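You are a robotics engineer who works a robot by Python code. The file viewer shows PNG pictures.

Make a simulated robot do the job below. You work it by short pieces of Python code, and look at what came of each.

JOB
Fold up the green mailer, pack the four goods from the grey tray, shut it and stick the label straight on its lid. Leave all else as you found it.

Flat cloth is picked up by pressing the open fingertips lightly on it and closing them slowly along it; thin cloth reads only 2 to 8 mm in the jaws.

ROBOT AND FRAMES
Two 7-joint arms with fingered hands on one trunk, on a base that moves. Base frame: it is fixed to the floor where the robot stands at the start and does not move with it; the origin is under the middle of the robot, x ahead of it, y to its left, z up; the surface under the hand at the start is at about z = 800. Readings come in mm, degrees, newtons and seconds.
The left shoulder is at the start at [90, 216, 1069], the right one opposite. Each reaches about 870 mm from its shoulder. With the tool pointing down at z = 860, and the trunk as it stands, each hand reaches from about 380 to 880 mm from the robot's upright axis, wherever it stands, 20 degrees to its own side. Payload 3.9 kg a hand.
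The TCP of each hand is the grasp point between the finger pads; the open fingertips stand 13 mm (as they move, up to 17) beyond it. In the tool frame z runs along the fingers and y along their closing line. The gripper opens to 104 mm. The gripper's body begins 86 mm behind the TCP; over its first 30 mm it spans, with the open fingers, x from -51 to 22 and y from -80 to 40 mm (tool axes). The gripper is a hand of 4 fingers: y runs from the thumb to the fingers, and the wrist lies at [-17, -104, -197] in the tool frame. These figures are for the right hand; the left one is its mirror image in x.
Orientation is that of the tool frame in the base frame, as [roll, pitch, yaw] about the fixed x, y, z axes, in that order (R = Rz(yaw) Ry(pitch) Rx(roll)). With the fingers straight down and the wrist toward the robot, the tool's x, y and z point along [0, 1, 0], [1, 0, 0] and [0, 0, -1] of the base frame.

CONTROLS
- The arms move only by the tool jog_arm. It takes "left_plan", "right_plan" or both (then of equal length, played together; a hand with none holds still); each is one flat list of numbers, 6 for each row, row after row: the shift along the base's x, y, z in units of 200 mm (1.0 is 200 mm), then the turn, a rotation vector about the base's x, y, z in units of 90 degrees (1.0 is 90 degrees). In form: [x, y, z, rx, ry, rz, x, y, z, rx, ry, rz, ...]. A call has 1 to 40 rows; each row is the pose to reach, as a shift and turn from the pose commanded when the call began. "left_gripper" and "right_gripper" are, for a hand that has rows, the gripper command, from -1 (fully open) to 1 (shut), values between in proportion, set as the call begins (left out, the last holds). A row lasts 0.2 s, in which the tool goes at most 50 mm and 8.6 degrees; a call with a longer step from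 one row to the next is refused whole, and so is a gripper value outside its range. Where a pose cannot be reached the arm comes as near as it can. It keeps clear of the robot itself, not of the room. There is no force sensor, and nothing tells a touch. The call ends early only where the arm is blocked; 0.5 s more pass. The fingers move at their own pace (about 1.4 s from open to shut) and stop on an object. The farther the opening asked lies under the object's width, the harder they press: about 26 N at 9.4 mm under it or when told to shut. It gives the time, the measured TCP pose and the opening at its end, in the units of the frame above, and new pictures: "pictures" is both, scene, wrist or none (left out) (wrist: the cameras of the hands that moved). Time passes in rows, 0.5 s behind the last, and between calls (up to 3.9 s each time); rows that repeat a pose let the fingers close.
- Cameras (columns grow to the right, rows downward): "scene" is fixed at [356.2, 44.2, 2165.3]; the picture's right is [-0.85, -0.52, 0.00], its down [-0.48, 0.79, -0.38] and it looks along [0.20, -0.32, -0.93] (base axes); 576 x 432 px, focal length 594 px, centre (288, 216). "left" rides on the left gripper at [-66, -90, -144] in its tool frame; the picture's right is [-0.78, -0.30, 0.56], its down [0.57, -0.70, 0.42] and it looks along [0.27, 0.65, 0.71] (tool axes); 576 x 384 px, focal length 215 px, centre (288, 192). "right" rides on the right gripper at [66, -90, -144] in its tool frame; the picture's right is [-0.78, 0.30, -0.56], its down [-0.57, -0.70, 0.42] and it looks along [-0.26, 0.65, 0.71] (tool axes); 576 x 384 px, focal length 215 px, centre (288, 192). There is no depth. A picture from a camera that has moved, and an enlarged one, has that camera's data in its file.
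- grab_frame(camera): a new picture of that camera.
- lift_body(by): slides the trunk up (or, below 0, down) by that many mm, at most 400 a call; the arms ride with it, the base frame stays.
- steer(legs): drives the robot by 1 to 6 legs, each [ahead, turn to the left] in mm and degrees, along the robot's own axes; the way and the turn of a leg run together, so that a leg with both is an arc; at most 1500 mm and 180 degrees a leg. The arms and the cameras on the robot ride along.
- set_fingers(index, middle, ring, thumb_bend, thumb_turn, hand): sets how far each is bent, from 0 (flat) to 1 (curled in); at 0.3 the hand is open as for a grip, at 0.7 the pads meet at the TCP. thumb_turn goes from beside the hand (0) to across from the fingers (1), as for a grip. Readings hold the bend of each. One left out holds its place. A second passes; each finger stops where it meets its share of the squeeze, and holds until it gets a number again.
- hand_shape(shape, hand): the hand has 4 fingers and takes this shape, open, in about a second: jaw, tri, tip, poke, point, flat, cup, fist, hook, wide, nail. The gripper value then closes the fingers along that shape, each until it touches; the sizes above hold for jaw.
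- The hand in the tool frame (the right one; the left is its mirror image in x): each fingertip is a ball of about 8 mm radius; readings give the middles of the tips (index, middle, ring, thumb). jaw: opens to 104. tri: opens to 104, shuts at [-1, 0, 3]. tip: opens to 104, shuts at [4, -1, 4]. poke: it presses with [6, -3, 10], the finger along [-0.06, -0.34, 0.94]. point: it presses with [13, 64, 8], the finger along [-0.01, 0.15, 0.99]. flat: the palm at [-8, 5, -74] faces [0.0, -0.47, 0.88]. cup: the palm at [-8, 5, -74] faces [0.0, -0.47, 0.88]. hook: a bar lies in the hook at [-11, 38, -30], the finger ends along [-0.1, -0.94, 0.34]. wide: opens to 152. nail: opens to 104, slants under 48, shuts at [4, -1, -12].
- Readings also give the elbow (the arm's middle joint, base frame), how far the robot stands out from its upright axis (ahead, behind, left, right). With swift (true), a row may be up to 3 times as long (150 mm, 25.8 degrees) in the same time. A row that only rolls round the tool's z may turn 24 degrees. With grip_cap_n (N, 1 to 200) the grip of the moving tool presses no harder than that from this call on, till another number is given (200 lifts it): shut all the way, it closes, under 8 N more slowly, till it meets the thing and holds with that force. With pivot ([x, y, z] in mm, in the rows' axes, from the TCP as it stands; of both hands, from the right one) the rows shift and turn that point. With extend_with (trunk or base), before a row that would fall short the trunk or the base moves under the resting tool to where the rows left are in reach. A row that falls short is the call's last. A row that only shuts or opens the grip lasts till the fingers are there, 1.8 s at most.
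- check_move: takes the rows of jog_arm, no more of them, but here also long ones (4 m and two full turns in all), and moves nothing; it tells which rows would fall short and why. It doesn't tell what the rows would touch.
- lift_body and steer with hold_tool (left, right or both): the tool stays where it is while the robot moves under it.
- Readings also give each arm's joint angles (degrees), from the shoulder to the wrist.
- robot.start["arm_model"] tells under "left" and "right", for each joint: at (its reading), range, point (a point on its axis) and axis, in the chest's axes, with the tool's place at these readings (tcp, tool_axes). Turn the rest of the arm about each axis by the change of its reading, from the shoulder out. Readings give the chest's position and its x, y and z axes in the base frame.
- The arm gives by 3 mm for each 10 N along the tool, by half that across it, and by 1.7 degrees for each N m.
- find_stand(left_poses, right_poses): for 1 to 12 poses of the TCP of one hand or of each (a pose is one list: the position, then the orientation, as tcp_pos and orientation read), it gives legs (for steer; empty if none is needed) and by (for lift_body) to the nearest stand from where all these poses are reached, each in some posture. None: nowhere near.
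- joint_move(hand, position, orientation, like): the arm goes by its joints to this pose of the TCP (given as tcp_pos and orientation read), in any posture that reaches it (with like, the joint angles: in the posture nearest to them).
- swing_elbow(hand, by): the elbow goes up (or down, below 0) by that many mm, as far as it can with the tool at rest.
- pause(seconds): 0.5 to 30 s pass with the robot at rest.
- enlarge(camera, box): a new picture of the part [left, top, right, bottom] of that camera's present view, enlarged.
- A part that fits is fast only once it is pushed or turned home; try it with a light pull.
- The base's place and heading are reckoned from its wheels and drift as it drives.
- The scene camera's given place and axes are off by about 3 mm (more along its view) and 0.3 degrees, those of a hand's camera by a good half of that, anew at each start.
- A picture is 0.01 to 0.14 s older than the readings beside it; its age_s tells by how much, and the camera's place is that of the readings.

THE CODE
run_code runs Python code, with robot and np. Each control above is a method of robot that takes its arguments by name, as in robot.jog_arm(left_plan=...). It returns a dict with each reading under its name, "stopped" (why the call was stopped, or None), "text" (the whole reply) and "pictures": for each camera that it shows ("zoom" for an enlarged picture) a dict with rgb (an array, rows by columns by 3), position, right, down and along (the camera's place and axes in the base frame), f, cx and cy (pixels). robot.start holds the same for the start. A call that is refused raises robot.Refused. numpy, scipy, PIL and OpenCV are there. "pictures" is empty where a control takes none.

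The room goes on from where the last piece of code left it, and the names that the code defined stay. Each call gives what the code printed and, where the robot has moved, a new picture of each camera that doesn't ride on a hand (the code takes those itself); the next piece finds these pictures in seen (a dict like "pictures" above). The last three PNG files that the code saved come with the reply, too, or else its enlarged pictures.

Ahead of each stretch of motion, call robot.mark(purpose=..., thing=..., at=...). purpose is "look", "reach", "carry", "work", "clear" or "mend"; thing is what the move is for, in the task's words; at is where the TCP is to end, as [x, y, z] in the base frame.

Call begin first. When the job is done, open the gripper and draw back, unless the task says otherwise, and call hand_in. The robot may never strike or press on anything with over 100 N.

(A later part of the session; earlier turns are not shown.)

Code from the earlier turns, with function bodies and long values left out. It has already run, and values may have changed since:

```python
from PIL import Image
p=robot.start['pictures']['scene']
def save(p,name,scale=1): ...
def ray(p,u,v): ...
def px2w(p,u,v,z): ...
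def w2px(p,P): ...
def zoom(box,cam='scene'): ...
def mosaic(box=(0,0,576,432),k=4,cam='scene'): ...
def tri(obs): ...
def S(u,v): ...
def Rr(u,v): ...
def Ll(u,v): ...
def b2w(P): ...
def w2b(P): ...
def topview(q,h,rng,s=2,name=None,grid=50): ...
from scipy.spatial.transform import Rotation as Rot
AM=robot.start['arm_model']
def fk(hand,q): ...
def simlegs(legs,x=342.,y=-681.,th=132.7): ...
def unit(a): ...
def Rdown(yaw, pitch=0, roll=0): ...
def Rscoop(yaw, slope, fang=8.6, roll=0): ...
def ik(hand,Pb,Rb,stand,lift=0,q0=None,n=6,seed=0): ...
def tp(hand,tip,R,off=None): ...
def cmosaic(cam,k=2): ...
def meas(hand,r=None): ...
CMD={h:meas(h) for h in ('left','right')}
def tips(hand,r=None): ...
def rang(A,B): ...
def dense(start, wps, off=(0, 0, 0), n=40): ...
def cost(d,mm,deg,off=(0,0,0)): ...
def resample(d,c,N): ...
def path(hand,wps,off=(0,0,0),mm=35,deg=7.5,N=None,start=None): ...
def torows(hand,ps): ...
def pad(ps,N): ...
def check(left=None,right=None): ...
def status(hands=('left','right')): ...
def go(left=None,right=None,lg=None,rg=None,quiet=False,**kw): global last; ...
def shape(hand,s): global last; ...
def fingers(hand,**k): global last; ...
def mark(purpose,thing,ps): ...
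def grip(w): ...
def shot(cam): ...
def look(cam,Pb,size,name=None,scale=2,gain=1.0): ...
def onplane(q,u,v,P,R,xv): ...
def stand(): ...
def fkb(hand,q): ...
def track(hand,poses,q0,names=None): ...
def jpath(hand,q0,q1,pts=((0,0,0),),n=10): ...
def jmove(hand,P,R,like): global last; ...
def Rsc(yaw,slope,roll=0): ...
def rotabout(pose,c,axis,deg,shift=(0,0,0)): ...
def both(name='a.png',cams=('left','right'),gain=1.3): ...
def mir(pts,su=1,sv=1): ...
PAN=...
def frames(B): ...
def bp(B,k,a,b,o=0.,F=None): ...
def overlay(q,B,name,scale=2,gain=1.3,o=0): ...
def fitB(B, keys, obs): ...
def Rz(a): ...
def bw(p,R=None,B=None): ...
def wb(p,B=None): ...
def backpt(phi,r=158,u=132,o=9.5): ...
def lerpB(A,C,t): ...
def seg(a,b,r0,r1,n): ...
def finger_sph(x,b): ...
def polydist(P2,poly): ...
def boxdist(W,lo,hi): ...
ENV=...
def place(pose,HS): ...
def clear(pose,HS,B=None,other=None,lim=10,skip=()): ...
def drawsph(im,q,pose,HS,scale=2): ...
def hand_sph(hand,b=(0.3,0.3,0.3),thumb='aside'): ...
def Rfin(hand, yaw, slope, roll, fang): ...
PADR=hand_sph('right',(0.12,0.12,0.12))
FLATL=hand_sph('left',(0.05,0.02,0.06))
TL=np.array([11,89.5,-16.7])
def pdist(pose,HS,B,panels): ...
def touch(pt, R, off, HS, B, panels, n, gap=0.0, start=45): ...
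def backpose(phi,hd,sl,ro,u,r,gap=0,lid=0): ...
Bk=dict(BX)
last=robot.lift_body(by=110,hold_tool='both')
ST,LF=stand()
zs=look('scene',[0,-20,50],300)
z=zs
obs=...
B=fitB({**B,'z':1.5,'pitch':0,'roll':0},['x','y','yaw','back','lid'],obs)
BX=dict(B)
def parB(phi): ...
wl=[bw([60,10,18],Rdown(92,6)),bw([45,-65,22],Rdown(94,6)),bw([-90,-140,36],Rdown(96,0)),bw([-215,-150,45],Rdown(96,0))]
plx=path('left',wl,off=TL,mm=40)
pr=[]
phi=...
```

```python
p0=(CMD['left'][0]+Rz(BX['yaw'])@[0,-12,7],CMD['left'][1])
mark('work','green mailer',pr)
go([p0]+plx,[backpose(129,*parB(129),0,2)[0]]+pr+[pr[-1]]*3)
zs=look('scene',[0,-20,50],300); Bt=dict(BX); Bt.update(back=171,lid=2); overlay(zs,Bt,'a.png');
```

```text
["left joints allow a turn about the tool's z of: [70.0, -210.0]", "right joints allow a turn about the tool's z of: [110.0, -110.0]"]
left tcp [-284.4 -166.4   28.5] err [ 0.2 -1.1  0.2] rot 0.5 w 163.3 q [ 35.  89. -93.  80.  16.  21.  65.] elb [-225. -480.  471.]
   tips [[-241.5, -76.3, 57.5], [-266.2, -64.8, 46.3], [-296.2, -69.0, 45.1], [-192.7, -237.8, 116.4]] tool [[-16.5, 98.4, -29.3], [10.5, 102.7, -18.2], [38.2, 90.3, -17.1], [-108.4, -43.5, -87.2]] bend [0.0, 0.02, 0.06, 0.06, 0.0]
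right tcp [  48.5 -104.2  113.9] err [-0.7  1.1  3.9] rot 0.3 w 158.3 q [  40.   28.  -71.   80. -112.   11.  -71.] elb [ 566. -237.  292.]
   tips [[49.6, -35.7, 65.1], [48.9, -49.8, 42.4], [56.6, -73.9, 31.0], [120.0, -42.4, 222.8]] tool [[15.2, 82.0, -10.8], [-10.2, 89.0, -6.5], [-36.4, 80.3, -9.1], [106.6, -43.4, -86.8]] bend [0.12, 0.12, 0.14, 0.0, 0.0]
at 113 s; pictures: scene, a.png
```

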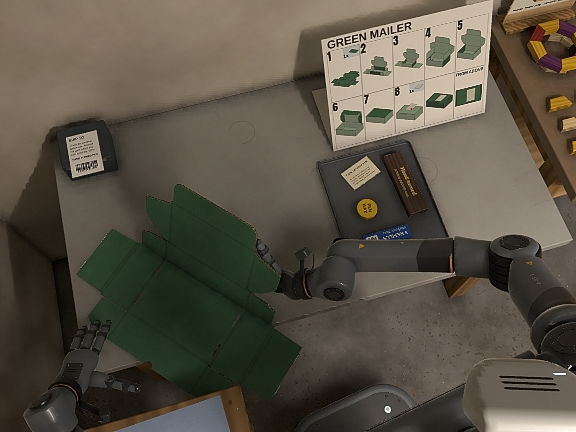

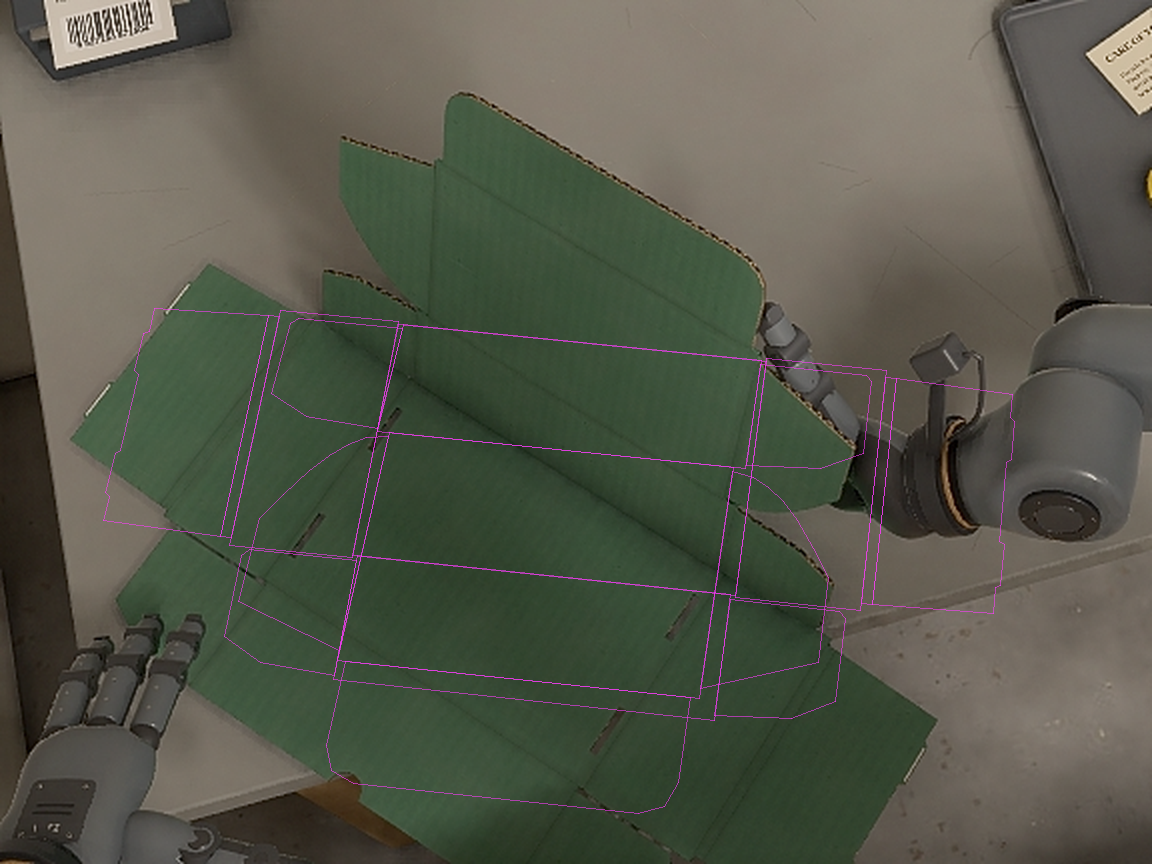

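```python
zs=look('scene',[-40,-90,50],320,'a.png',gain=1.3)
```

```text
at 113 s; pictures: a.png
```

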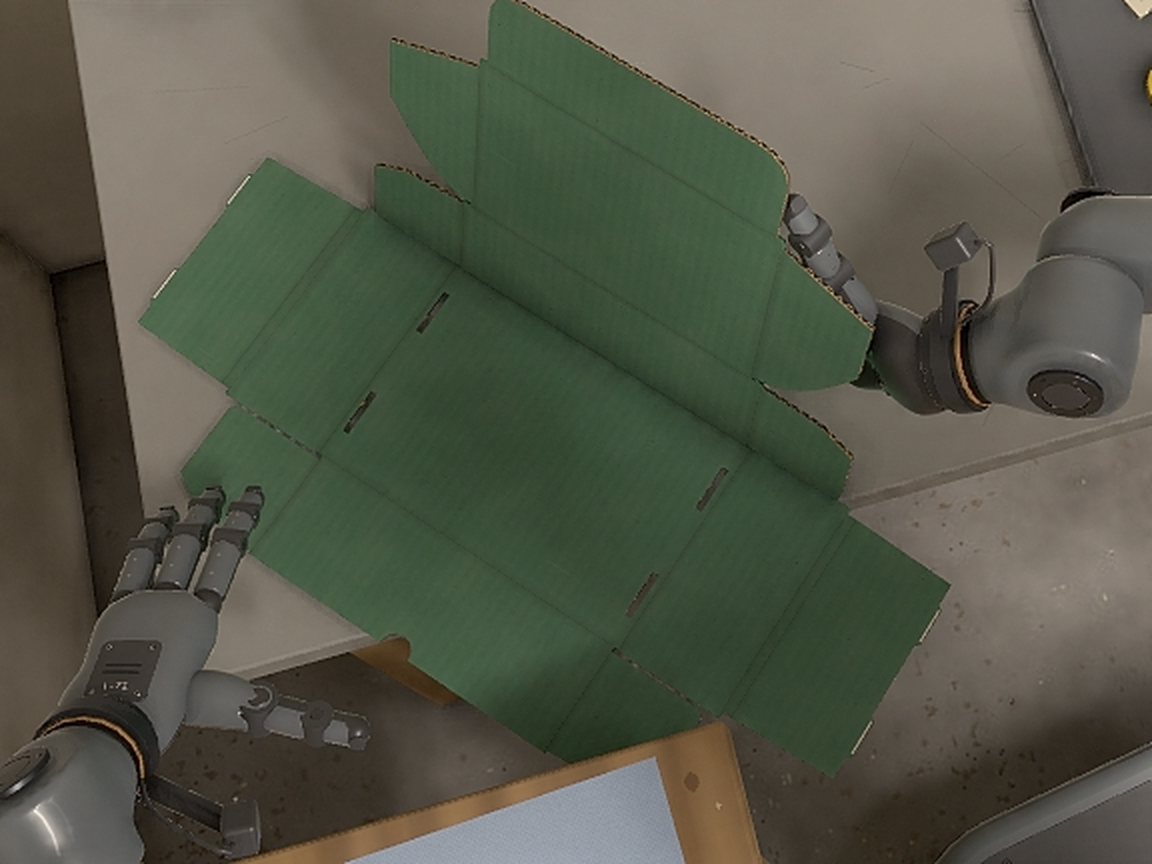

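```python
z=zs; B=dict(BX); B.update(back=72,lid=0,yaw=-48,x=-50,y=-90)
obs=[(z,'inR',273.5,69.5,951,587),(z,'inR',273.5,-69.5,835,777),(z,'inL',-273.5,69.5,269,157),(z,'inL',-273.5,-69.5,139,323),(z,'earFL',-185,-132,181,473),
(z,'base',111.5,40,712,489),(z,'base',111.5,-40,642,594),(z,'base',-111.5,40,433,312),(z,'base',-111.5,-40,360,412),
(z,'earBR',185,132,852,458),(z,'earBL',-185,132,377,166),(z,'dustL',-173,267,392,40),(z,'dustR',173,267,873,327),(z,'lid',107,296,782,238),(z,'lid',-107,296,481,60)]
B=fitB(B,['x','y','z','pitch','roll','yaw','back','lid'],obs)
B=fitB({**B,'z':1.5,'pitch':0,'roll':0},['x','y','yaw','back','lid'],obs); BX=dict(B)
print(clear(meas('left'),FLATL,BX,lim=12),clear(meas('right'),PADR,BX,lim=25)); overlay(z,B,'a.png');
```

```text
{'x': -72.6, 'y': -78.8, 'z': 1.6, 'pitch': -1.0, 'roll': -0.5, 'yaw': -47.7, 'back': 71.3, 'lid': -1.1} res mm [2.2 1.5 1.2 0.7 1.  0.5 0.7 0.9 0.4 0.2 0.6 1.1 0.2 1.5 0.4]
{'x': -72.7, 'y': -78.7, 'yaw': -47.6, 'back': 70.5, 'lid': -1.2} res mm [2.5 1.2 0.8 1.2 0.8 0.6 0.8 0.3 0.4 0.4 1.5 1.2 1.2 2.7 0.2]
{} {'index/back': 12, 'indextip/back': 10, 'middle/back': 11, 'middletip/back': 8, 'ring/back': 7, 'ringtip/back': 6, 'index/lid': 12, 'indextip/lid': 11, 'middle/lid': 17, 'middletip/lid': 22, 'ring/lid': 19, 'thumb/lid': 2, 'thumbtip/lid': 10, 'thumb/tuck': 2, 'thumbtip/tuck': -1, 'middle/earBR': 23, 'ring/earBR': 14, 'index/dustR': 21, 'middle/dustR': 20, 'ring/dustR': 18, 'thumb/dustR': -1, 'thumbtip/dustR': 16, 'palm/dustR': 5, 'neck/dustR': 12, 'ringtip/table': 22}
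at 113 s; pictures: a.png
```

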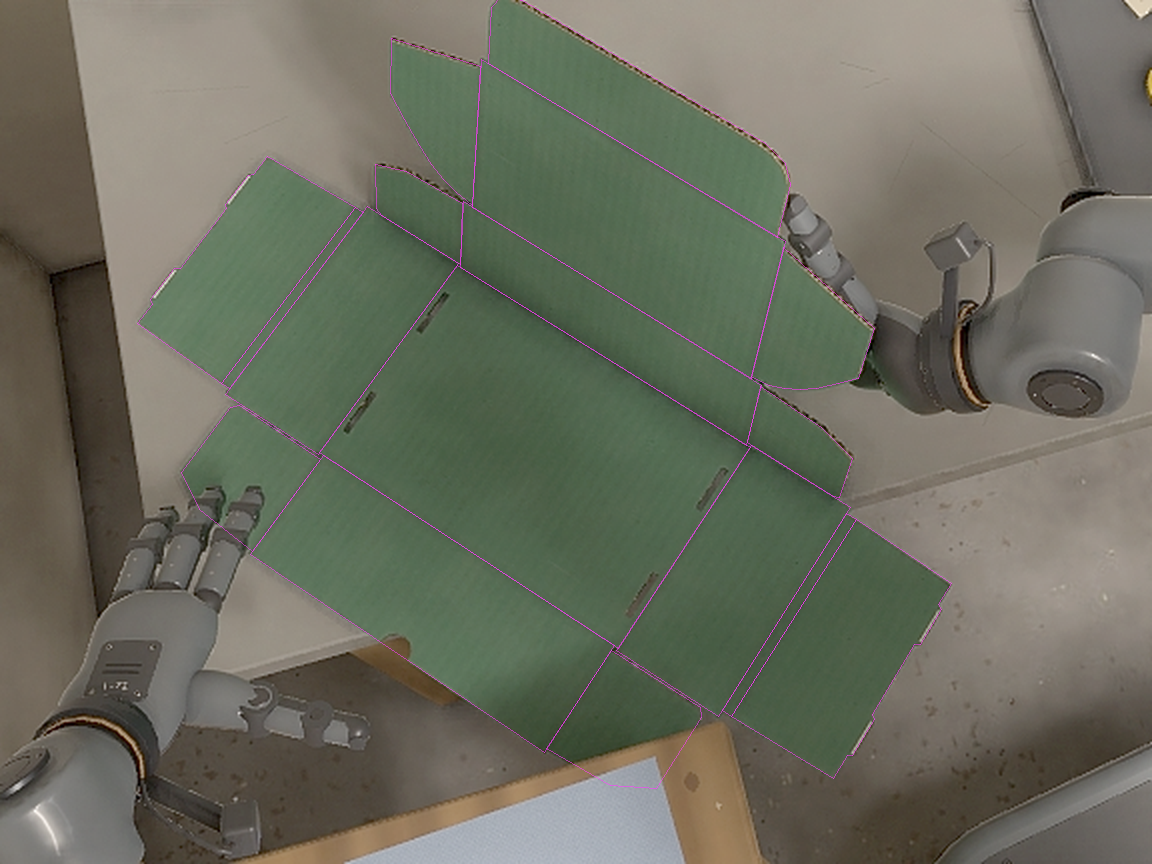

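```python
def axes_b(hand,q):
    m=AM[hand]; R=np.eye(3); out=[]
    for i in range(7):
        a=unit(m['axis'][i]); out.append(R@a); R=R@Rot.from_rotvec(a*np.radians(q[i]-m['at'][i])).as_matrix()
    return np.array(out)@Rz(ST[2]).T
def arm_sph(hand,q,off=62):
    P,R,J=fkb(hand,q); A=axes_b(hand,q); o=A[5]*(-off if hand=='right' else off)
    S=seg(J[1],J[3],58,56,6)+seg(J[3],J[4],56,48,3)+seg(J[4]+(J[5]-J[4])*0.2+o*0.5,J[5]+o,42,40,6)
    return np.array(S)
q=shot('scene'); im=Image.fromarray(q['rgb']).resize((1152,864),Image.LANCZOS)
for h in ('left','right'):
    S=arm_sph(h,last[h+'_joint angles']); drawsph(im,q,(np.zeros(3),np.eye(3)),(S,None))
im.save('a.png')
ST0=ST;LF0=LF; ST=(342.2,-681.3,132.7);LF=0
im=Image.fromarray(p['rgb']).resize((1152,864),Image.LANCZOS)
for h in ('left','right'):
    S=arm_sph(h,robot.start[h+'_joint angles']); drawsph(im,p,(np.zeros(3),np.eye(3)),(S,None))
im.save('b.png'); ST,LF=ST0,LF0
```

```text
at 113 s; pictures: a.png, b.png
```

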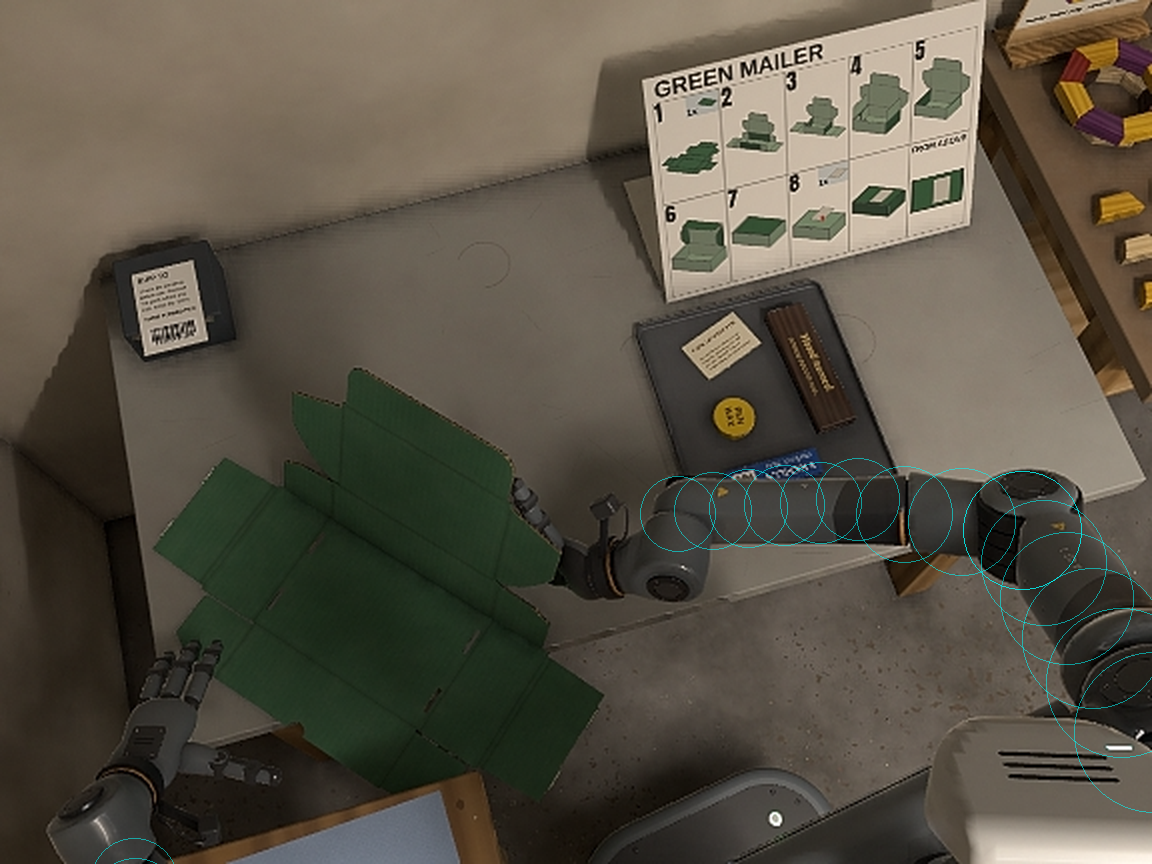

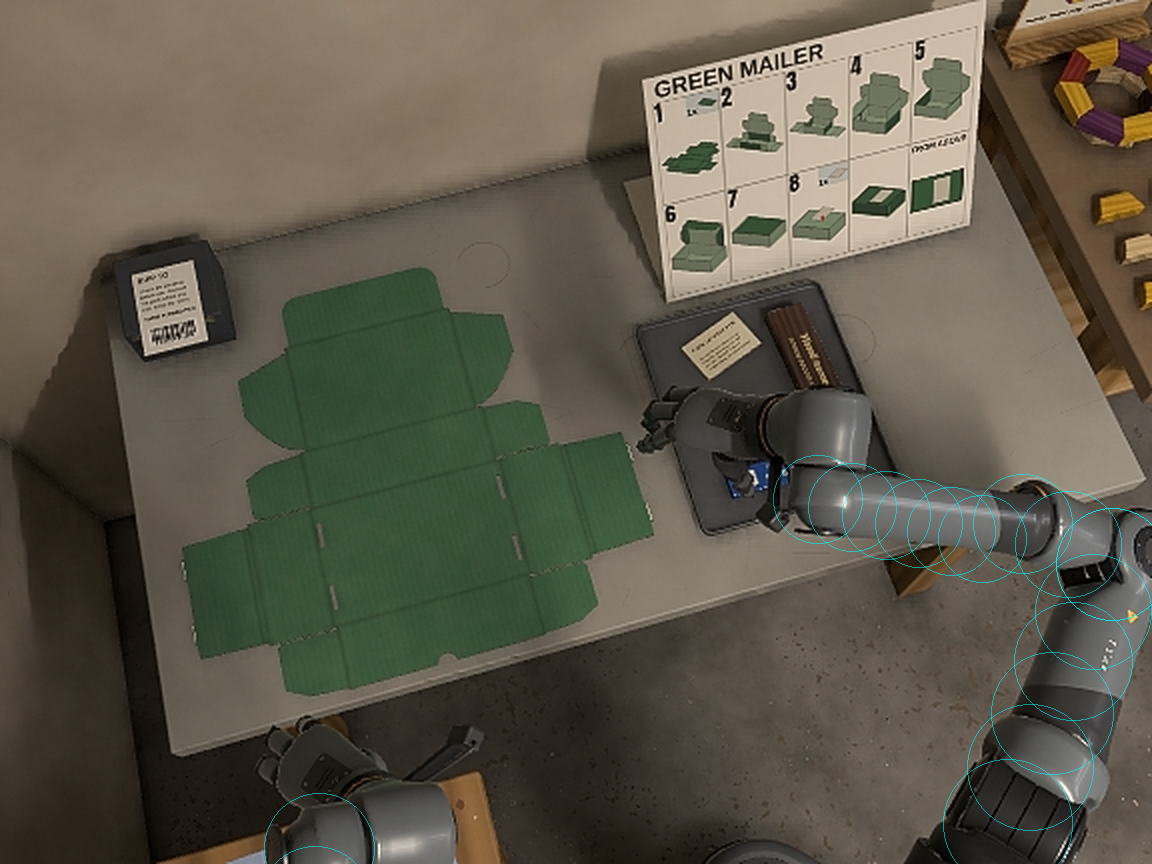

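```python
def armclear(hand,q,lim=60,B=None):
    S=arm_sph(hand,q,65); return clear((np.zeros(3),np.eye(3)),(S,['upper']*6+['elbow']*3+['fore']*6),B,lim=lim)
def track(hand,poses,q0,names=None,lim=45):
    q=np.array(q0,float)
    for i,(P,R) in enumerate(poses):
        o=ik(hand,P,R,ST,LF,q0=q,n=1)[0]; q=o[2]; print(names[i] if names else i,round(o[0],1),q.round(),'elb',o[3][3].round(),'wr',o[3][5].round(),armclear(hand,q,lim))
    return q
def at(pt,R,off,B=None):
    pp,Rw=bw(pt,R,B); return (pp-Rw@np.asarray(off,float),Rw)
pole_b=np.array([-82,48,0.]); pole=bw(pole_b)
def Bturn(a):
    C=dict(BX); C['yaw']=BX['yaw']+a; c=pole-Rz(C['yaw'])@pole_b; C['x'],C['y']=c[0],c[1]; return C
print({k:round(Bturn(45)[k],1) for k in ('x','y','yaw')})
TLM=np.array([10.6,102,-17.]); TI=np.array([15.2,82,-10.8])
Rpiv=Rdown(62,6)
piv=(pole+[0,0,6]-Rpiv@TLM,Rpiv)
def pushpose(a,back=0): return at([140,66-back,24],Rfin('right',168-a*0.15,28,15,39),TI,Bturn(a))
for a in (0,22,45):
    C=Bturn(a); C['back']=64
    print(a,clear(piv,FLATL,C,lim=12,skip=('base','table')),clear(pushpose(a),PADR,C,(piv,FLATL),lim=8))
ST=(283,-459,97.9)
Bn=Bturn(45)
HOLD2=at([80,-35,3],Rdown(116,10),TL,Bn)
track('left',[piv,HOLD2],last['left_joint angles']); print()
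track('right',[pushpose(a) for a in (0,22,45)],last['right_joint angles'])
for a in (150,155,158,161):
    Bt=dict(Bn); Bt.update(back=a,lid=2); print(a,clear(HOLD2,FLATL,Bt,lim=6,skip=('base','table')))
```

```text
{'x': np.float64(-12.7), 'y': np.float64(-37.5), 'yaw': np.float64(-2.6)}
0 {'ring/outL': 10, 'ringtip/outL': 7} {'middle/outR': 4, 'middletip/outR': 1, 'ring/outR': 4, 'ringtip/outR': 0, 'middle/table': 7, 'middletip/table': 4, 'ringtip/table': 4}
22 {'ring/outL': 3, 'ringtip/outL': 1} {'middletip/base': 7, 'middle/outR': 4, 'middletip/outR': 1, 'ring/outR': 4, 'ringtip/outR': 0, 'middle/table': 7, 'middletip/table': 4, 'ring/table': 7, 'ringtip/table': 3}
45 {'ring/outL': 0, 'ringtip/outL': -1} {'middletip/base': 6, 'ringtip/base': 6, 'middle/outR': 4, 'middletip/outR': 1, 'ring/outR': 4, 'ringtip/outR': 0, 'middle/table': 7, 'middletip/table': 4, 'ring/table': 7, 'ringtip/table': 3}
0 0.0 [  4.  79. -59.  97.   5.   7.  52.] elb [-228. -431.  403.] wr [-203. -181.  163.] {'fore/table2': 43}
1 0.0 [-20.  35. -57. 111. -49. -65.  93.] elb [ -75. -526.  241.] wr [ 148. -282.  146.] {'fore/table2': 44}

0 0.0 [   1.    6.  -86.   87.  -63.  -62. -108.] elb [ 492. -350.  191.] wr [ 150. -349.  163.] {}
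1 0.0 [  20.   31.  -88.  103.  -49.  -44. -107.] elb [ 594. -237.  236.] wr [ 258. -240.  163.] {}
2 0.0 [ 32.  42. -79.  93. -70.  -5. -79.] elb [ 629. -178.  293.] wr [323. -95. 163.] {'fore/goods': 39}
150 {'index/outR': 3}
155 {'palm/dustR': 3, 'index/outR': 3}
158 {'middle/lid': 4, 'palm/lid': -3, 'palm/tuck': -2, 'index/dustR': -1, 'middle/dustR': 3, 'palm/dustR': -7, 'index/outR': 3}
161 {'index/lid': 5, 'middle/lid': -6, 'ring/lid': -4, 'palm/lid': -13, 'palm/tuck': -12, 'index/dustR': -10, 'middle/dustR': -6, 'palm/dustR': -15, 'index/outR': 3}
at 113 s; pictures: none, as the robot has not moved
```

```python
ST,LF=stand()
Rpiv=Rdown(75,6); piv=(pole+[0,0,6]-Rpiv@TLM,Rpiv)
def pushpose(a,gap=0):
    C=Bturn(a); C['back']=65; F=frames(C)
    return touch(bp(C,'earBR',140,75+30),Rz(C['yaw'])@Rfin('right',172-a*0.15,28,0,39),TI,PADR,C,('earBR','back'),F['back'][0][:,2],gap,start=25)[0]
cur=CMD['right']
w1=(cur[0]+Rz(BX['yaw'])@[125,22,8],cur[1])
w2=at([215,75,55],Rfin('right',185,28,20,39),TI)
w3=at([170,45,40],Rfin('right',174,28,3,39),TI)
pr=path('right',[w1,w2,w3,pushpose(0,6)],mm=35)
pl=path('left',[(pole+[-10,-15,35],Rpiv),(pole+[0,0,18],Rpiv),(pole+[0,0,6],Rpiv)],off=TLM,N=len(pr))
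Bt=dict(BX); Bt['back']=66
for a,b in zip(pl,pr): print(wb(b[0]+b[1]@TI).round(),clear(b,PADR,Bt,(a,FLATL),lim=8),clear(a,FLATL,Bt,lim=5))
pr2=[pushpose(a) for a in np.linspace(0,45,10)]
print(clear(pr2[-1],PADR,{**Bturn(45),'back':65},lim=8))
r=check(pl,pr+pr2)
```

```text
[ 85. 125.  63.] {'thumb/dustR': -10} {}
[119. 131.  65.] {} {}
[152. 137.  68.] {} {}
[179. 140.  69.] {} {}
[184. 132.  66.] {} {}
[190. 123.  63.] {} {}
[196. 113.  61.] {} {}
[202. 103.  59.] {} {}
[208.  91.  57.] {} {}
[213.  79.  55.] {} {}
[206.  69.  51.] {} {}
[193.  60.  47.] {} {}
[179.  51.  42.] {} {}
[162.  53.  38.] {} {}
[140.  76.  34.] {'index/earBR': 8, 'indextip/earBR': 6} {'index/base': -2, 'indextip/base': -6, 'middle/base': -1, 'middletip/base': -6, 'ring/base': -2, 'ringtip/base': -7, 'index/table': 1, 'indextip/table': -3, 'middle/table': 2, 'middletip/table': -3, 'ring/table': 1, 'ringtip/table': -4}
{'index/earBR': 3, 'indextip/earBR': 0}
right hand would fall short: row 11, 12, 13, 14, 15, 16, 17, 18 (row 11: the arm would meet the robot's body; short by 3.0 mm and 2.0 degrees; another posture of the arm reaches the last pose; with extend_with the robot looks for a place from which the rows are in reach)
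left fingertips at the last pose, as now bent (base frame): [[779.0, -164.0, 818.0], [806.0, -154.0, 805.0], [822.0, -130.0, 804.0], [624.0, -88.0, 861.0]]
right fingertips at the last pose, as now bent (base frame): [[672.0, -332.0, 835.0], [665.0, -306.0, 829.0], [648.0, -286.0, 836.0], [632.0, -460.0, 943.0]]
at 113 s; pictures: scene
```

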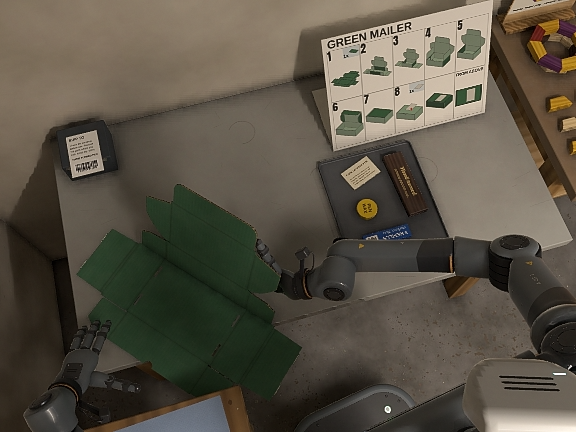

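```python
def pushpose(a,gap=0):
    C=Bturn(a); C['back']=65; F=frames(C)
    return touch(bp(C,'earBR',150,75+30),Rz(C['yaw'])@Rfin('right',183-a*0.35,55,0,39),TI,PADR,C,('earBR','back'),F['back'][0][:,2],gap,start=25)[0]
w1=(cur[0]+Rz(BX['yaw'])@[125,32,8],cur[1])
w2=at([215,85,55],Rfin('right',195,45,25,39),TI)
w3=at([180,50,42],Rfin('right',186,53,5,39),TI)
pr=path('right',[w1,w2,w3,pushpose(0,6)],mm=35)
pl=path('left',[(pole+[-10,-15,35],Rpiv),(pole+[0,0,18],Rpiv),(pole+[0,0,6],Rpiv)],off=TLM,N=len(pr))
for a,b in zip(pl,pr): print(wb(b[0]+b[1]@TI).round(),clear(b,PADR,Bt,(a,FLATL),lim=8))
pr2=[pushpose(a) for a in np.linspace(0,45,10)]
print(clear(pr2[-1],PADR,{**Bturn(45),'back':65},lim=15))
r=check(pl,pr+pr2)
track('right',pr[3::4]+pr2[::3],last['right_joint angles']);
```

```text
[ 84. 128.  63.] {'thumb/dustR': -8}
[116. 136.  65.] {}
[148. 144.  67.] {}
[178. 151.  69.] {}
[184. 141.  65.] {}
[190. 130.  62.] {}
[197. 118.  59.] {}
[204. 105.  57.] {}
[212.  92.  55.] {}
[211.  81.  53.] {}
[203.  73.  49.] {}
[194.  65.  46.] {}
[185.  55.  43.] {}
[170.  59.  39.] {}
[150.  76.  34.] {'index/earBR': 8, 'indextip/earBR': 6, 'thumb/dustR': 2, 'thumbtip/dustR': 8}
{'index/earBR': 4, 'indextip/earBR': 0, 'middletip/outR': 12}
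right hand would fall short: row 9, 10, 11, 12, 13, 14 (row 9: joint 5 at its end (1 is at the shoulder); short by 3.0 mm and 1.0 degrees; another posture of the arm reaches the last pose; with extend_with the robot looks for a place from which the rows are in reach)
left fingertips at the last pose, as now bent (base frame): [[779.0, -164.0, 818.0], [806.0, -154.0, 805.0], [822.0, -130.0, 804.0], [624.0, -88.0, 861.0]]
right fingertips at the last pose, as now bent (base frame): [[665.0, -339.0, 835.0], [654.0, -315.0, 826.0], [639.0, -293.0, 835.0], [681.0, -437.0, 976.0]]
0 0.0 [  10.   41.  -52.  104. -115.   20.  -87.] elb [ 667. -365.  258.] wr [ 360. -226.  194.] {}
1 0.0 [  -8.   19.  -41.  116. -158.   48.  -46.] elb [ 588. -467.  204.] wr [ 291. -292.  232.] {}
2 0.0 [  80.   19. -100.  108. -155.   57.   76.] elb [ 458. -158.  440.] wr [ 202. -304.  259.] {}
3 0.0 [  85.   14. -101.   91. -140.   50.   83.] elb [ 427. -161.  458.] wr [ 156. -247.  262.] {}
4 0.0 [  71.   28.  -90.   92. -136.   42.   52.] elb [ 514. -161.  415.] wr [ 207. -182.  262.] {}
5 0.0 [  66.   33.  -85.   82. -114.   33.   14.] elb [ 548. -170.  400.] wr [ 240. -107.  262.] {}
6 0.0 [ 60.  30. -78.  65. -88.  35. -30.] elb [ 541. -180.  372.] wr [255. -28. 262.] {}
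at 113 s; pictures: scene
```

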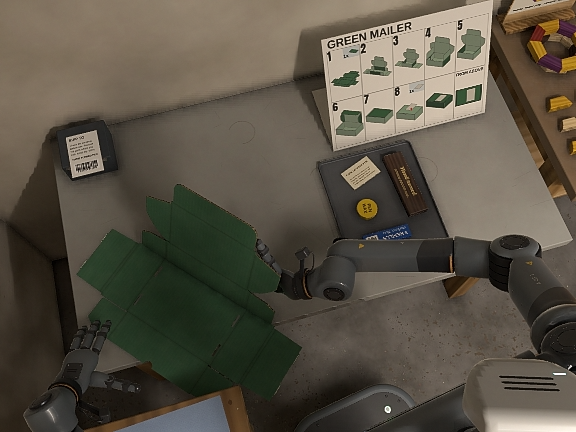

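```python
import io,contextlib
def ok(left=None,right=None):
    with contextlib.redirect_stdout(io.StringIO()): r=check(left,right)
    return r['text'].split('\n')[0][:170]
def pushpose(a,gap=0,hd=190,sl=40,ro=0,u=165):
    C=Bturn(a); C['back']=65; F=frames(C)
    return touch(bp(C,'earBR',u,75+32),Rz(C['yaw'])@Rfin('right',hd-(hd-170)*a/45,sl,ro,39),TI,PADR,C,('earBR','back'),F['back'][0][:,2],gap,start=25)[0]
for hd in (188,198):
  for sl in (32,42):
    for ro in (0,20):
        w2=at([213,95,58],Rfin('right',hd+8,sl-2,ro+10,39),TI); w3=at([196,62,46],Rfin('right',hd+2,sl,ro,39),TI)
        pr=path('right',[w1,w2,w3,pushpose(0,6,hd,sl,ro)],mm=35); pr2=[pushpose(a,0,hd,sl,ro) for a in np.linspace(0,45,10)]
        print(hd,sl,ro,clear(pr2[0],PADR,Bt,lim=4),ok(None,pr+pr2))
```

```text
188 32 0 {'index/earBR': -1, 'indextip/earBR': 0} right hand would fall short: row 14, 15 (row 14: the arm would meet the robot's body; short by 31.0 mm and 2.0 degrees; another posture of the arm reaches the last pose; 
188 32 20 {'index/earBR': -1, 'indextip/earBR': 0} right hand would fall short: row 11, 12 (row 11: the arm would meet the robot's body; short by 23.0 mm and 1.0 degrees; another posture of the arm reaches the last pose; 
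188 42 0 {'index/earBR': 0, 'indextip/earBR': -1} right hand would fall short: row 12, 13, 14, 15, 16 (row 12: joint 5 at its end (1 is at the shoulder); short by 18.0 mm and 7.0 degrees; another posture of the arm reach
188 42 20 {'index/earBR': 1, 'indextip/earBR': 0} right hand would fall short: row 9, 10, 11, 12, 13, 14 (row 9: joint 5 at its end (1 is at the shoulder); short by 17.0 mm and 6.0 degrees; another posture of the arm rea
198 32 0 {'index/earBR': -1, 'indextip/earBR': 2} every row is in reach
198 32 20 {'index/earBR': -1, 'indextip/earBR': 2} every row is in reach
198 42 0 {'index/earBR': -1, 'indextip/earBR': 0} every row is in reach
198 42 20 {'index/earBR': -1, 'indextip/earBR': 0} every row is in reach
at 113 s; pictures: scene
```

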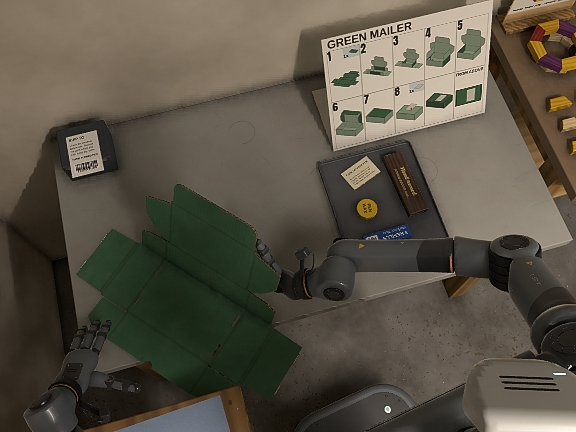

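```python
hd,sl,ro=198,40,0
w2=at([213,95,58],Rfin('right',hd+8,sl-2,ro+10,39),TI); w3=at([196,62,46],Rfin('right',hd+2,sl,ro,39),TI)
pr=path('right',[w1,w2,w3,pushpose(0,8,hd,sl,ro,160)],mm=35)
pl=path('left',[(pole+[-10,-15,35],Rpiv),(pole+[0,0,20],Rpiv)],off=TLM,N=len(pr)-2); pl+=path('left',[(pole+[0,0,7.5],Rpiv)],off=TLM,N=2,start=pl[-1])
print(ok(pl,pr))
mark('mend','green mailer',pr)
fingers('left',index=0.06,middle=0.03,ring=0.06)
go(pl,pr)
zs=look('scene',[-40,-90,50],320); overlay(zs,Bt,'a.png');
```

```text
every row is in reach
["left joints allow a turn about the tool's z of: [310.0, -200.0]", "right joints allow a turn about the tool's z of: [120.0, 0.0]"]
left tcp [-105.2  -85.4  -18.6] err [ 2.7 -0.7  1.5] rot 0.3 w 160.9 q [ 17.  70. -63.  91.  15.  -7.  54.] elb [-201. -480.  370.]
   tips [[-67.4, -5.3, 8.4], [-89.7, 15.1, 9.1], [-118.4, 9.6, 9.0], [-14.3, -164.4, 63.5]] tool [[-15.9, 89.6, -17.2], [10.9, 103.6, -16.4], [37.2, 90.9, -17.8], [-108.4, -43.5, -87.2]] bend [0.05, 0.02, 0.06, 0.06, 0.0]
right tcp [  70.7 -153.1  121.8] err [-0.8  1.2  2.6] rot 0.2 w 158.3 q [   2.   10.  -43.  105. -163.   48.  -10.] elb [ 535. -422.  196.]
   tips [[89.0, -145.7, 40.1], [72.8, -165.7, 32.9], [62.0, -189.7, 41.5], [198.0, -103.0, 167.1]] tool [[15.2, 82.0, -10.8], [-10.2, 89.0, -6.5], [-36.4, 80.3, -9.1], [106.6, -43.4, -86.8]] bend [0.12, 0.12, 0.14, 0.0, 0.0]
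at 117 s; pictures: scene, a.png
```

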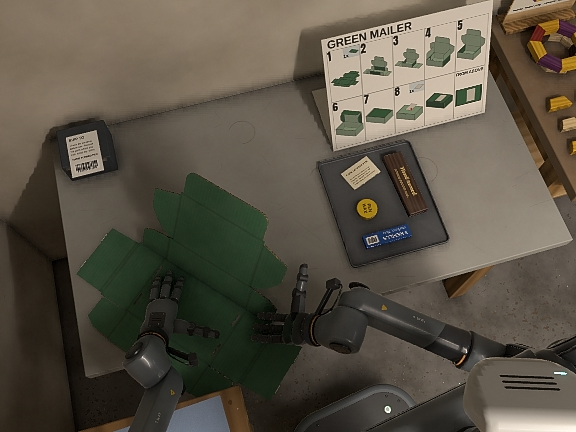

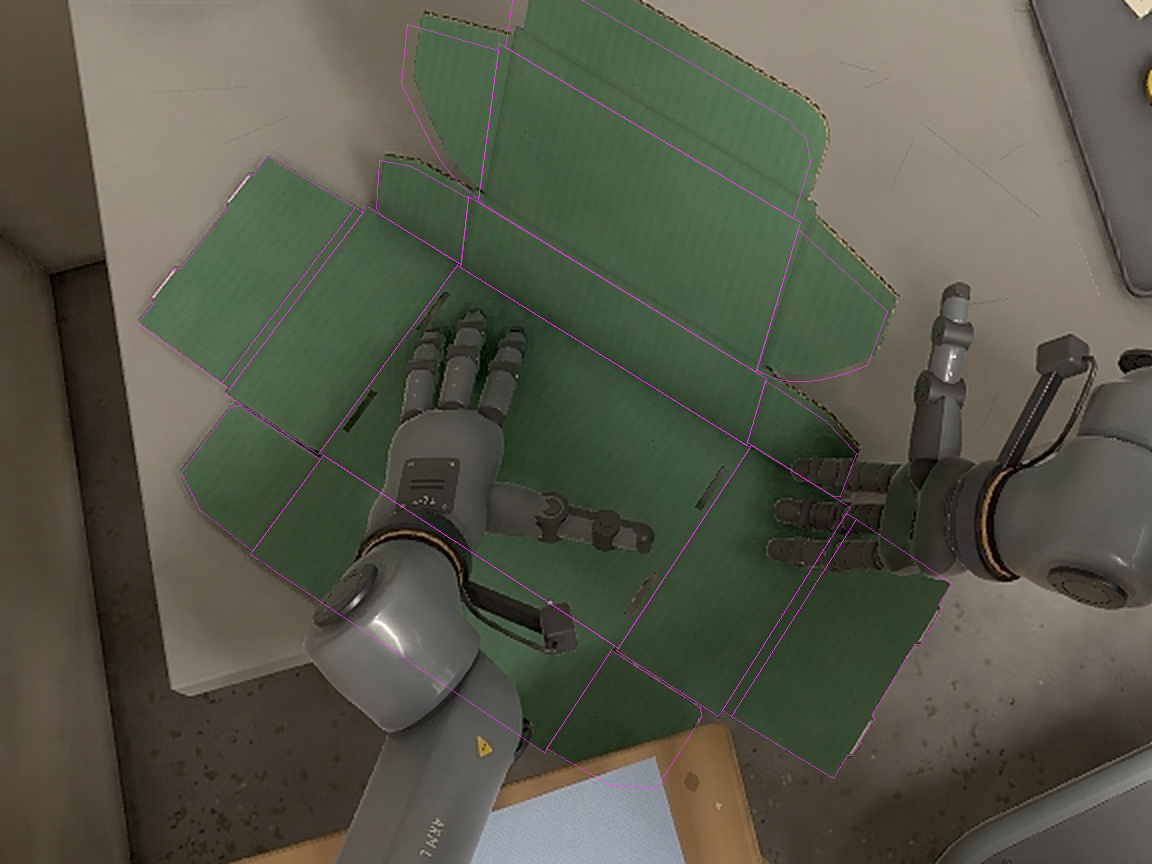

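```python
def pushpose(a,gap=0,hd=198,sl=40,ro=0,u=160):
    C=Bturn(a); C['back']=61; F=frames(C)
    return touch(bp(C,'earBR',u-a*0.4,75+32),Rz(C['yaw'])@Rfin('right',hd-(hd-170)*a/45,sl,ro,39),TI,PADR,C,('earBR','back'),F['back'][0][:,2],gap,start=25)[0]
pr2=[pushpose(a) for a in np.linspace(0,46,11)]
pr2+=path('right',[(pushpose(46,12)[0]+[15,0,8],pr2[-1][1])],start=pr2[-1])
pl2=[rotabout(CMD['left'],pole,[0,0,1],a) for a in np.linspace(0,15,11)]
print(ok(pl2,pr2))
mark('mend','green mailer',pr2)
go(pl2,pr2)
zs=look('scene',[0,-20,50],300); overlay(zs,{**Bturn(46),'back':61},'a.png');
```

```text
every row is in reach
["left joints allow a turn about the tool's z of: [330.0, -180.0]", "right joints allow a turn about the tool's z of: [80.0, -150.0]"]
left tcp [-81.9 -87.7 -18.8] err [-0.1 -2.3  1.3] rot 0.3 w 161.3 q [  6.  61. -50.  96.   2. -25.  66.] elb [-180. -507.  328.]
   tips [[-66.0, 0.5, 9.7], [-92.7, 15.7, 11.7], [-119.7, 1.9, 8.7], [26.1, -140.5, 63.6]] tool [[-15.9, 90.8, -18.7], [10.8, 106.1, -19.2], [37.8, 92.0, -17.8], [-108.4, -43.5, -87.2]] bend [0.02, 0.0, 0.05, 0.06, 0.0]
right tcp [128.9  21.8 130.9] err [-2.8  0.4  2.4] rot 0.1 w 160.8 q [  29.   21.  -36.   72. -105.   47.  -56.] elb [ 556. -277.  257.]
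   tips [[150.4, 33.6, 42.2], [134.6, 10.2, 42.0], [131.3, -15.9, 50.7], [235.7, 107.4, 176.0]] tool [[16.0, 89.0, -17.0], [-10.2, 89.0, -6.5], [-36.4, 80.3, -9.1], [106.6, -43.4, -86.8]] bend [0.05, 0.12, 0.14, 0.0, 0.0]
at 120 s; pictures: scene, a.png
```

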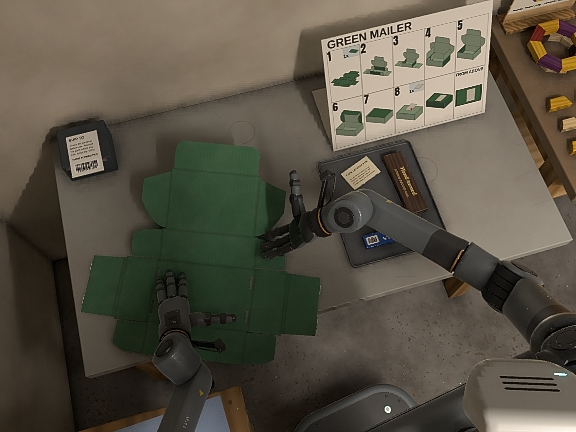

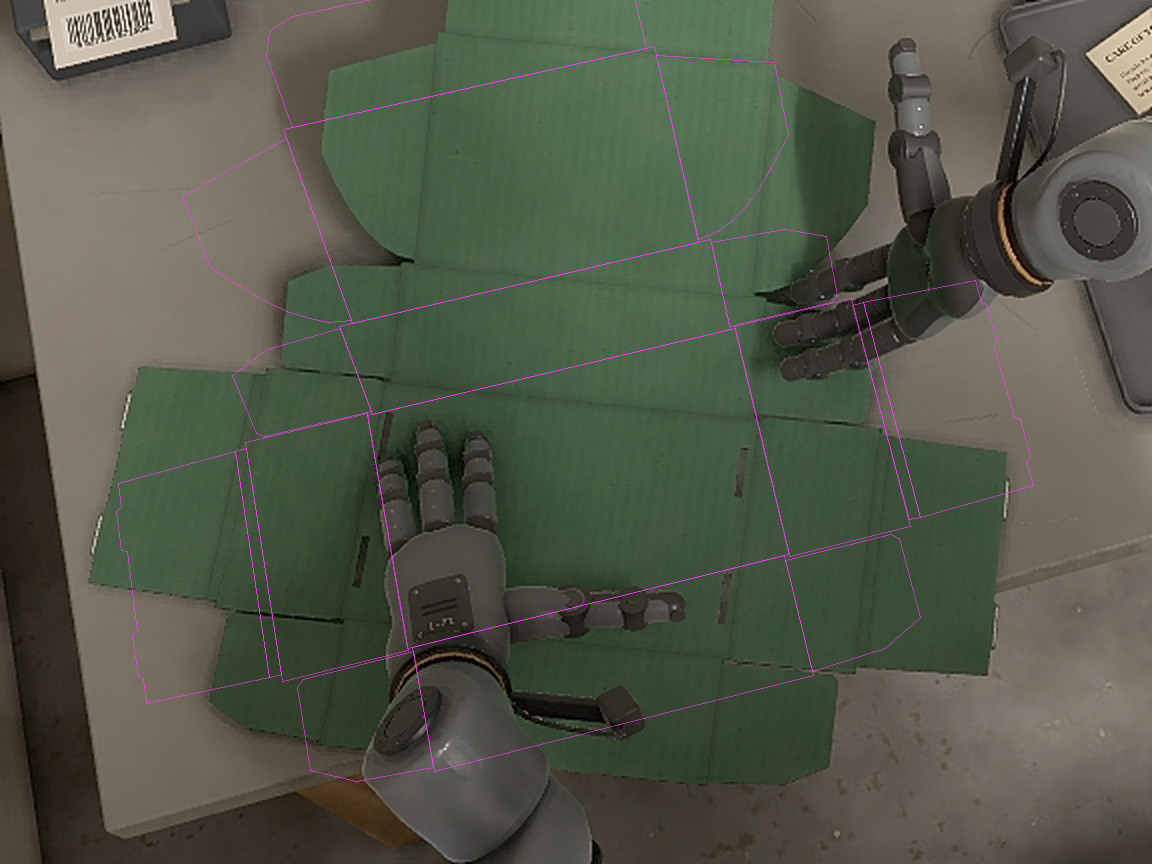

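```python
z=zs; B=dict(BX); B.update(back=30,lid=0,yaw=-22,x=-30,y=-55)
obs=[(z,'inR',273.5,69.5,1006,452),(z,'inR',273.5,-69.5,988,674),(z,'inL',-273.5,69.5,139,367),(z,'inL',-273.5,-69.5,89,583),(z,'earFL',-185,-132,210,701),(z,'earFR',185,-132,829,766),
(z,'base',111.5,40,741,472),(z,'base',111.5,-40,725,598),(z,'base',-111.5,-40,361,561),
(z,'earBL',-185,132,288,282),(z,'dustL',-173,267,329,71),(z,'dustR',173,267,875,122),(z,'lid',-107,296,439,32),(z,'lid',-107,150,414,262)]
B=fitB(B,['x','y','yaw','back','lid'],obs); BX=dict(B)
print(clear(meas('right'),PADR,BX,lim=10)); F=frames(B); print((tips('right')-F['back'][1])@F['back'][0])
look('scene',tips('right')[1],90,'a.png',gain=1.5); both('b.png')
```

```text
{'x': -30.2, 'y': -52.0, 'yaw': -21.6, 'back': 22.3, 'lid': -3.0} res mm [0.6 0.5 0.8 0.4 0.1 0.5 0.4 0.6 0.6 0.6 1.  1.  1.3 1.5]
{}
[[136.42432701 156.25807817  10.7044824 ]
 [130.27223175 130.68532109  20.94537199]
 [136.90058331 110.41057756  38.66230542]
 [188.50560007 299.56682206  96.49670187]]
at 120 s; pictures: a.png, b.png
```

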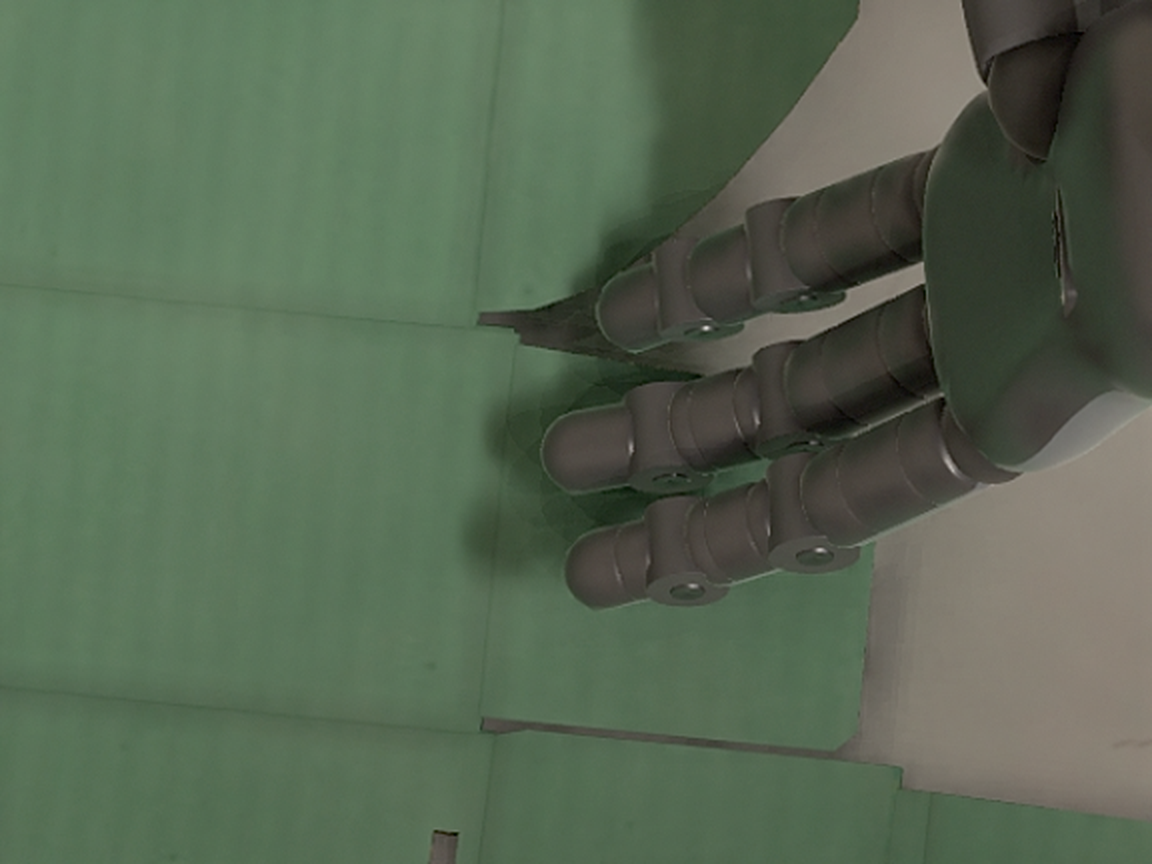

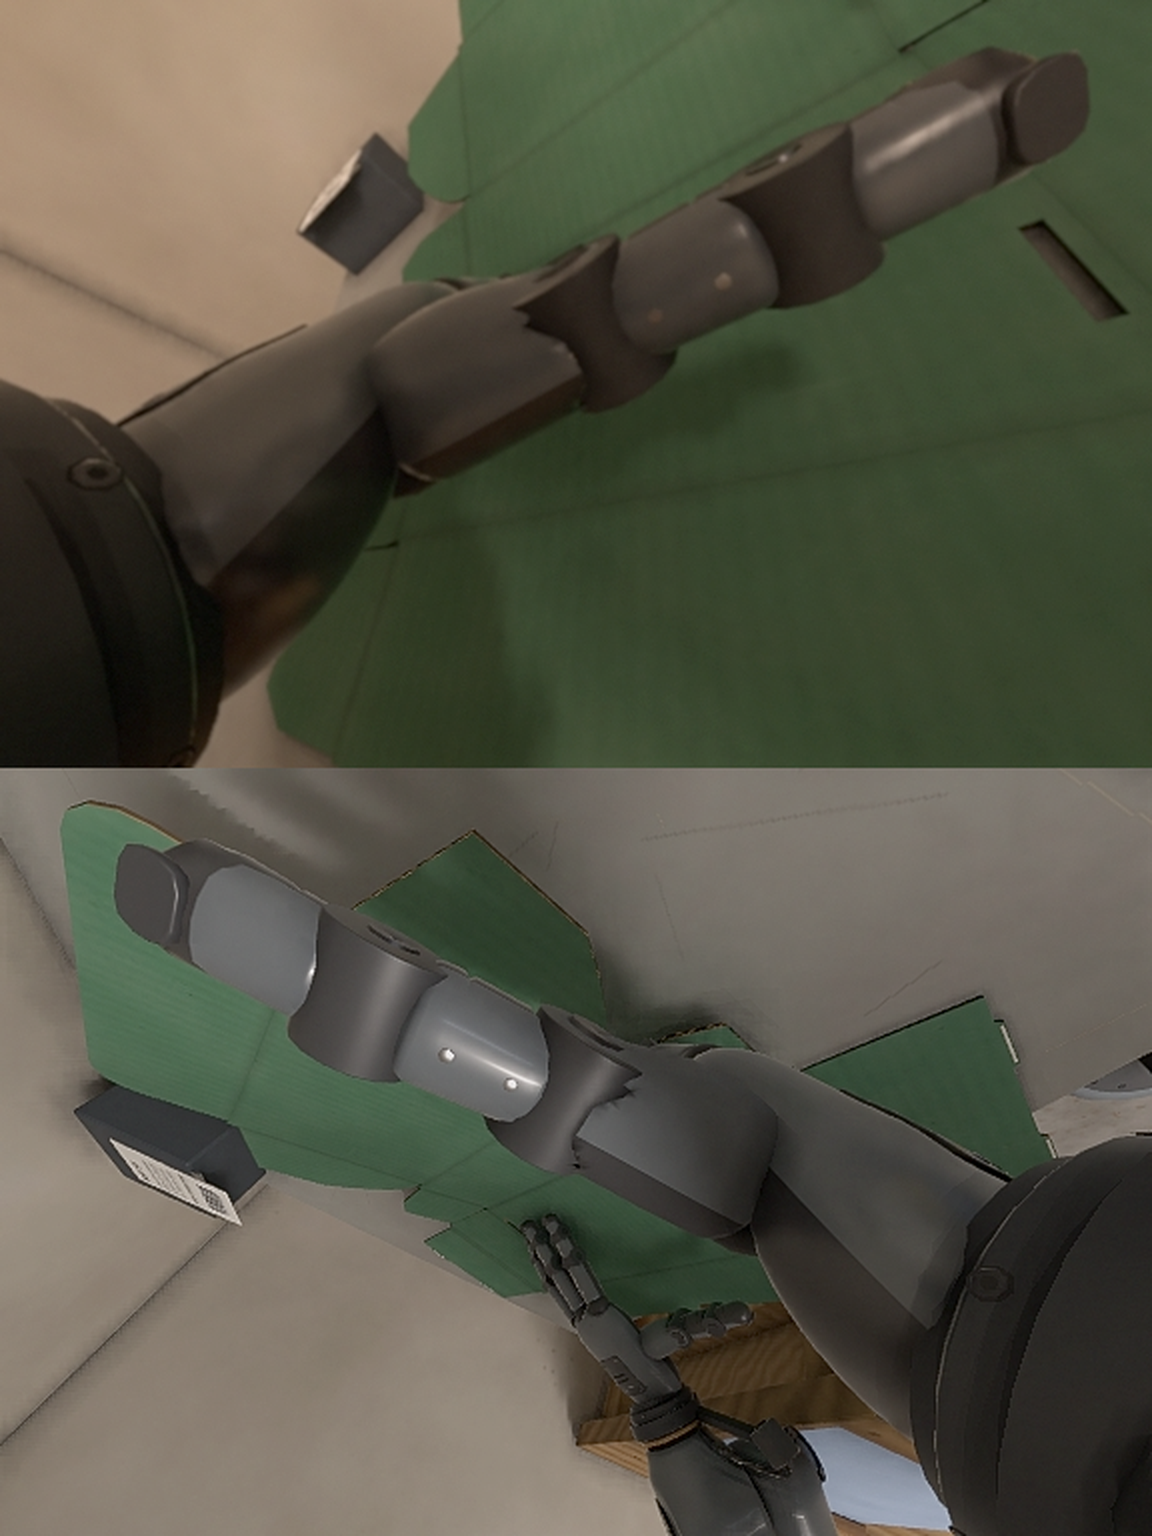

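```python
Re=Rfin('right',166,45,-12,39)
cur=CMD['right']; tipnow=cur[0]+cur[1]@TI
pr=path('right',[(tipnow+[15,-45,25],cur[1]),(bw([235,-60,45]),Re),(bw([240,-92,22]),Re)],off=TI,mm=35)
pl=path('left',[(CMD['left'][0]+[0,-10,22],CMD['left'][1])],N=3)
print(ok(pl,pr))
mark('mend','green mailer',pr)
go(pl,pr)
zs=look('scene',[0,-20,50],300); overlay(zs,{**BX,'back':55},'a.png');
```

```text
every row is in reach
["left joints allow a turn about the tool's z of: [330.0, -190.0]", "right joints allow a turn about the tool's z of: [190.0, -10.0]"]
left tcp [-81.7 -96.1   1.6] err [ 0.2 -0.6 -0.3] rot 0.4 w 161.0 q [  5.  66. -49. 102.   4. -27.  66.] elb [-190. -515.  347.]
   tips [[-66.3, -7.9, 27.4], [-92.4, 6.3, 29.6], [-119.7, -7.3, 27.1], [26.6, -147.8, 84.3]] tool [[-15.5, 90.3, -17.0], [10.6, 104.6, -17.9], [37.9, 90.9, -16.8], [-108.4, -43.5, -87.2]] bend [0.06, 0.0, 0.06, 0.05, 0.0]
right tcp [ 137.2 -222.4  106.2] err [-2.  -1.2  2.6] rot 0.1 w 160.8 q [   0.   29.  -46.  116. -145.   50.  -10.] elb [ 625. -422.  222.]
   tips [[163.4, -230.1, 18.3], [143.7, -250.1, 21.0], [135.7, -273.4, 33.7], [255.8, -149.2, 142.9]] tool [[16.0, 89.0, -17.0], [-10.2, 89.0, -6.5], [-36.4, 80.3, -9.1], [106.6, -43.4, -86.8]] bend [0.05, 0.12, 0.14, 0.0, 0.0]
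at 122 s; pictures: scene, a.png
```

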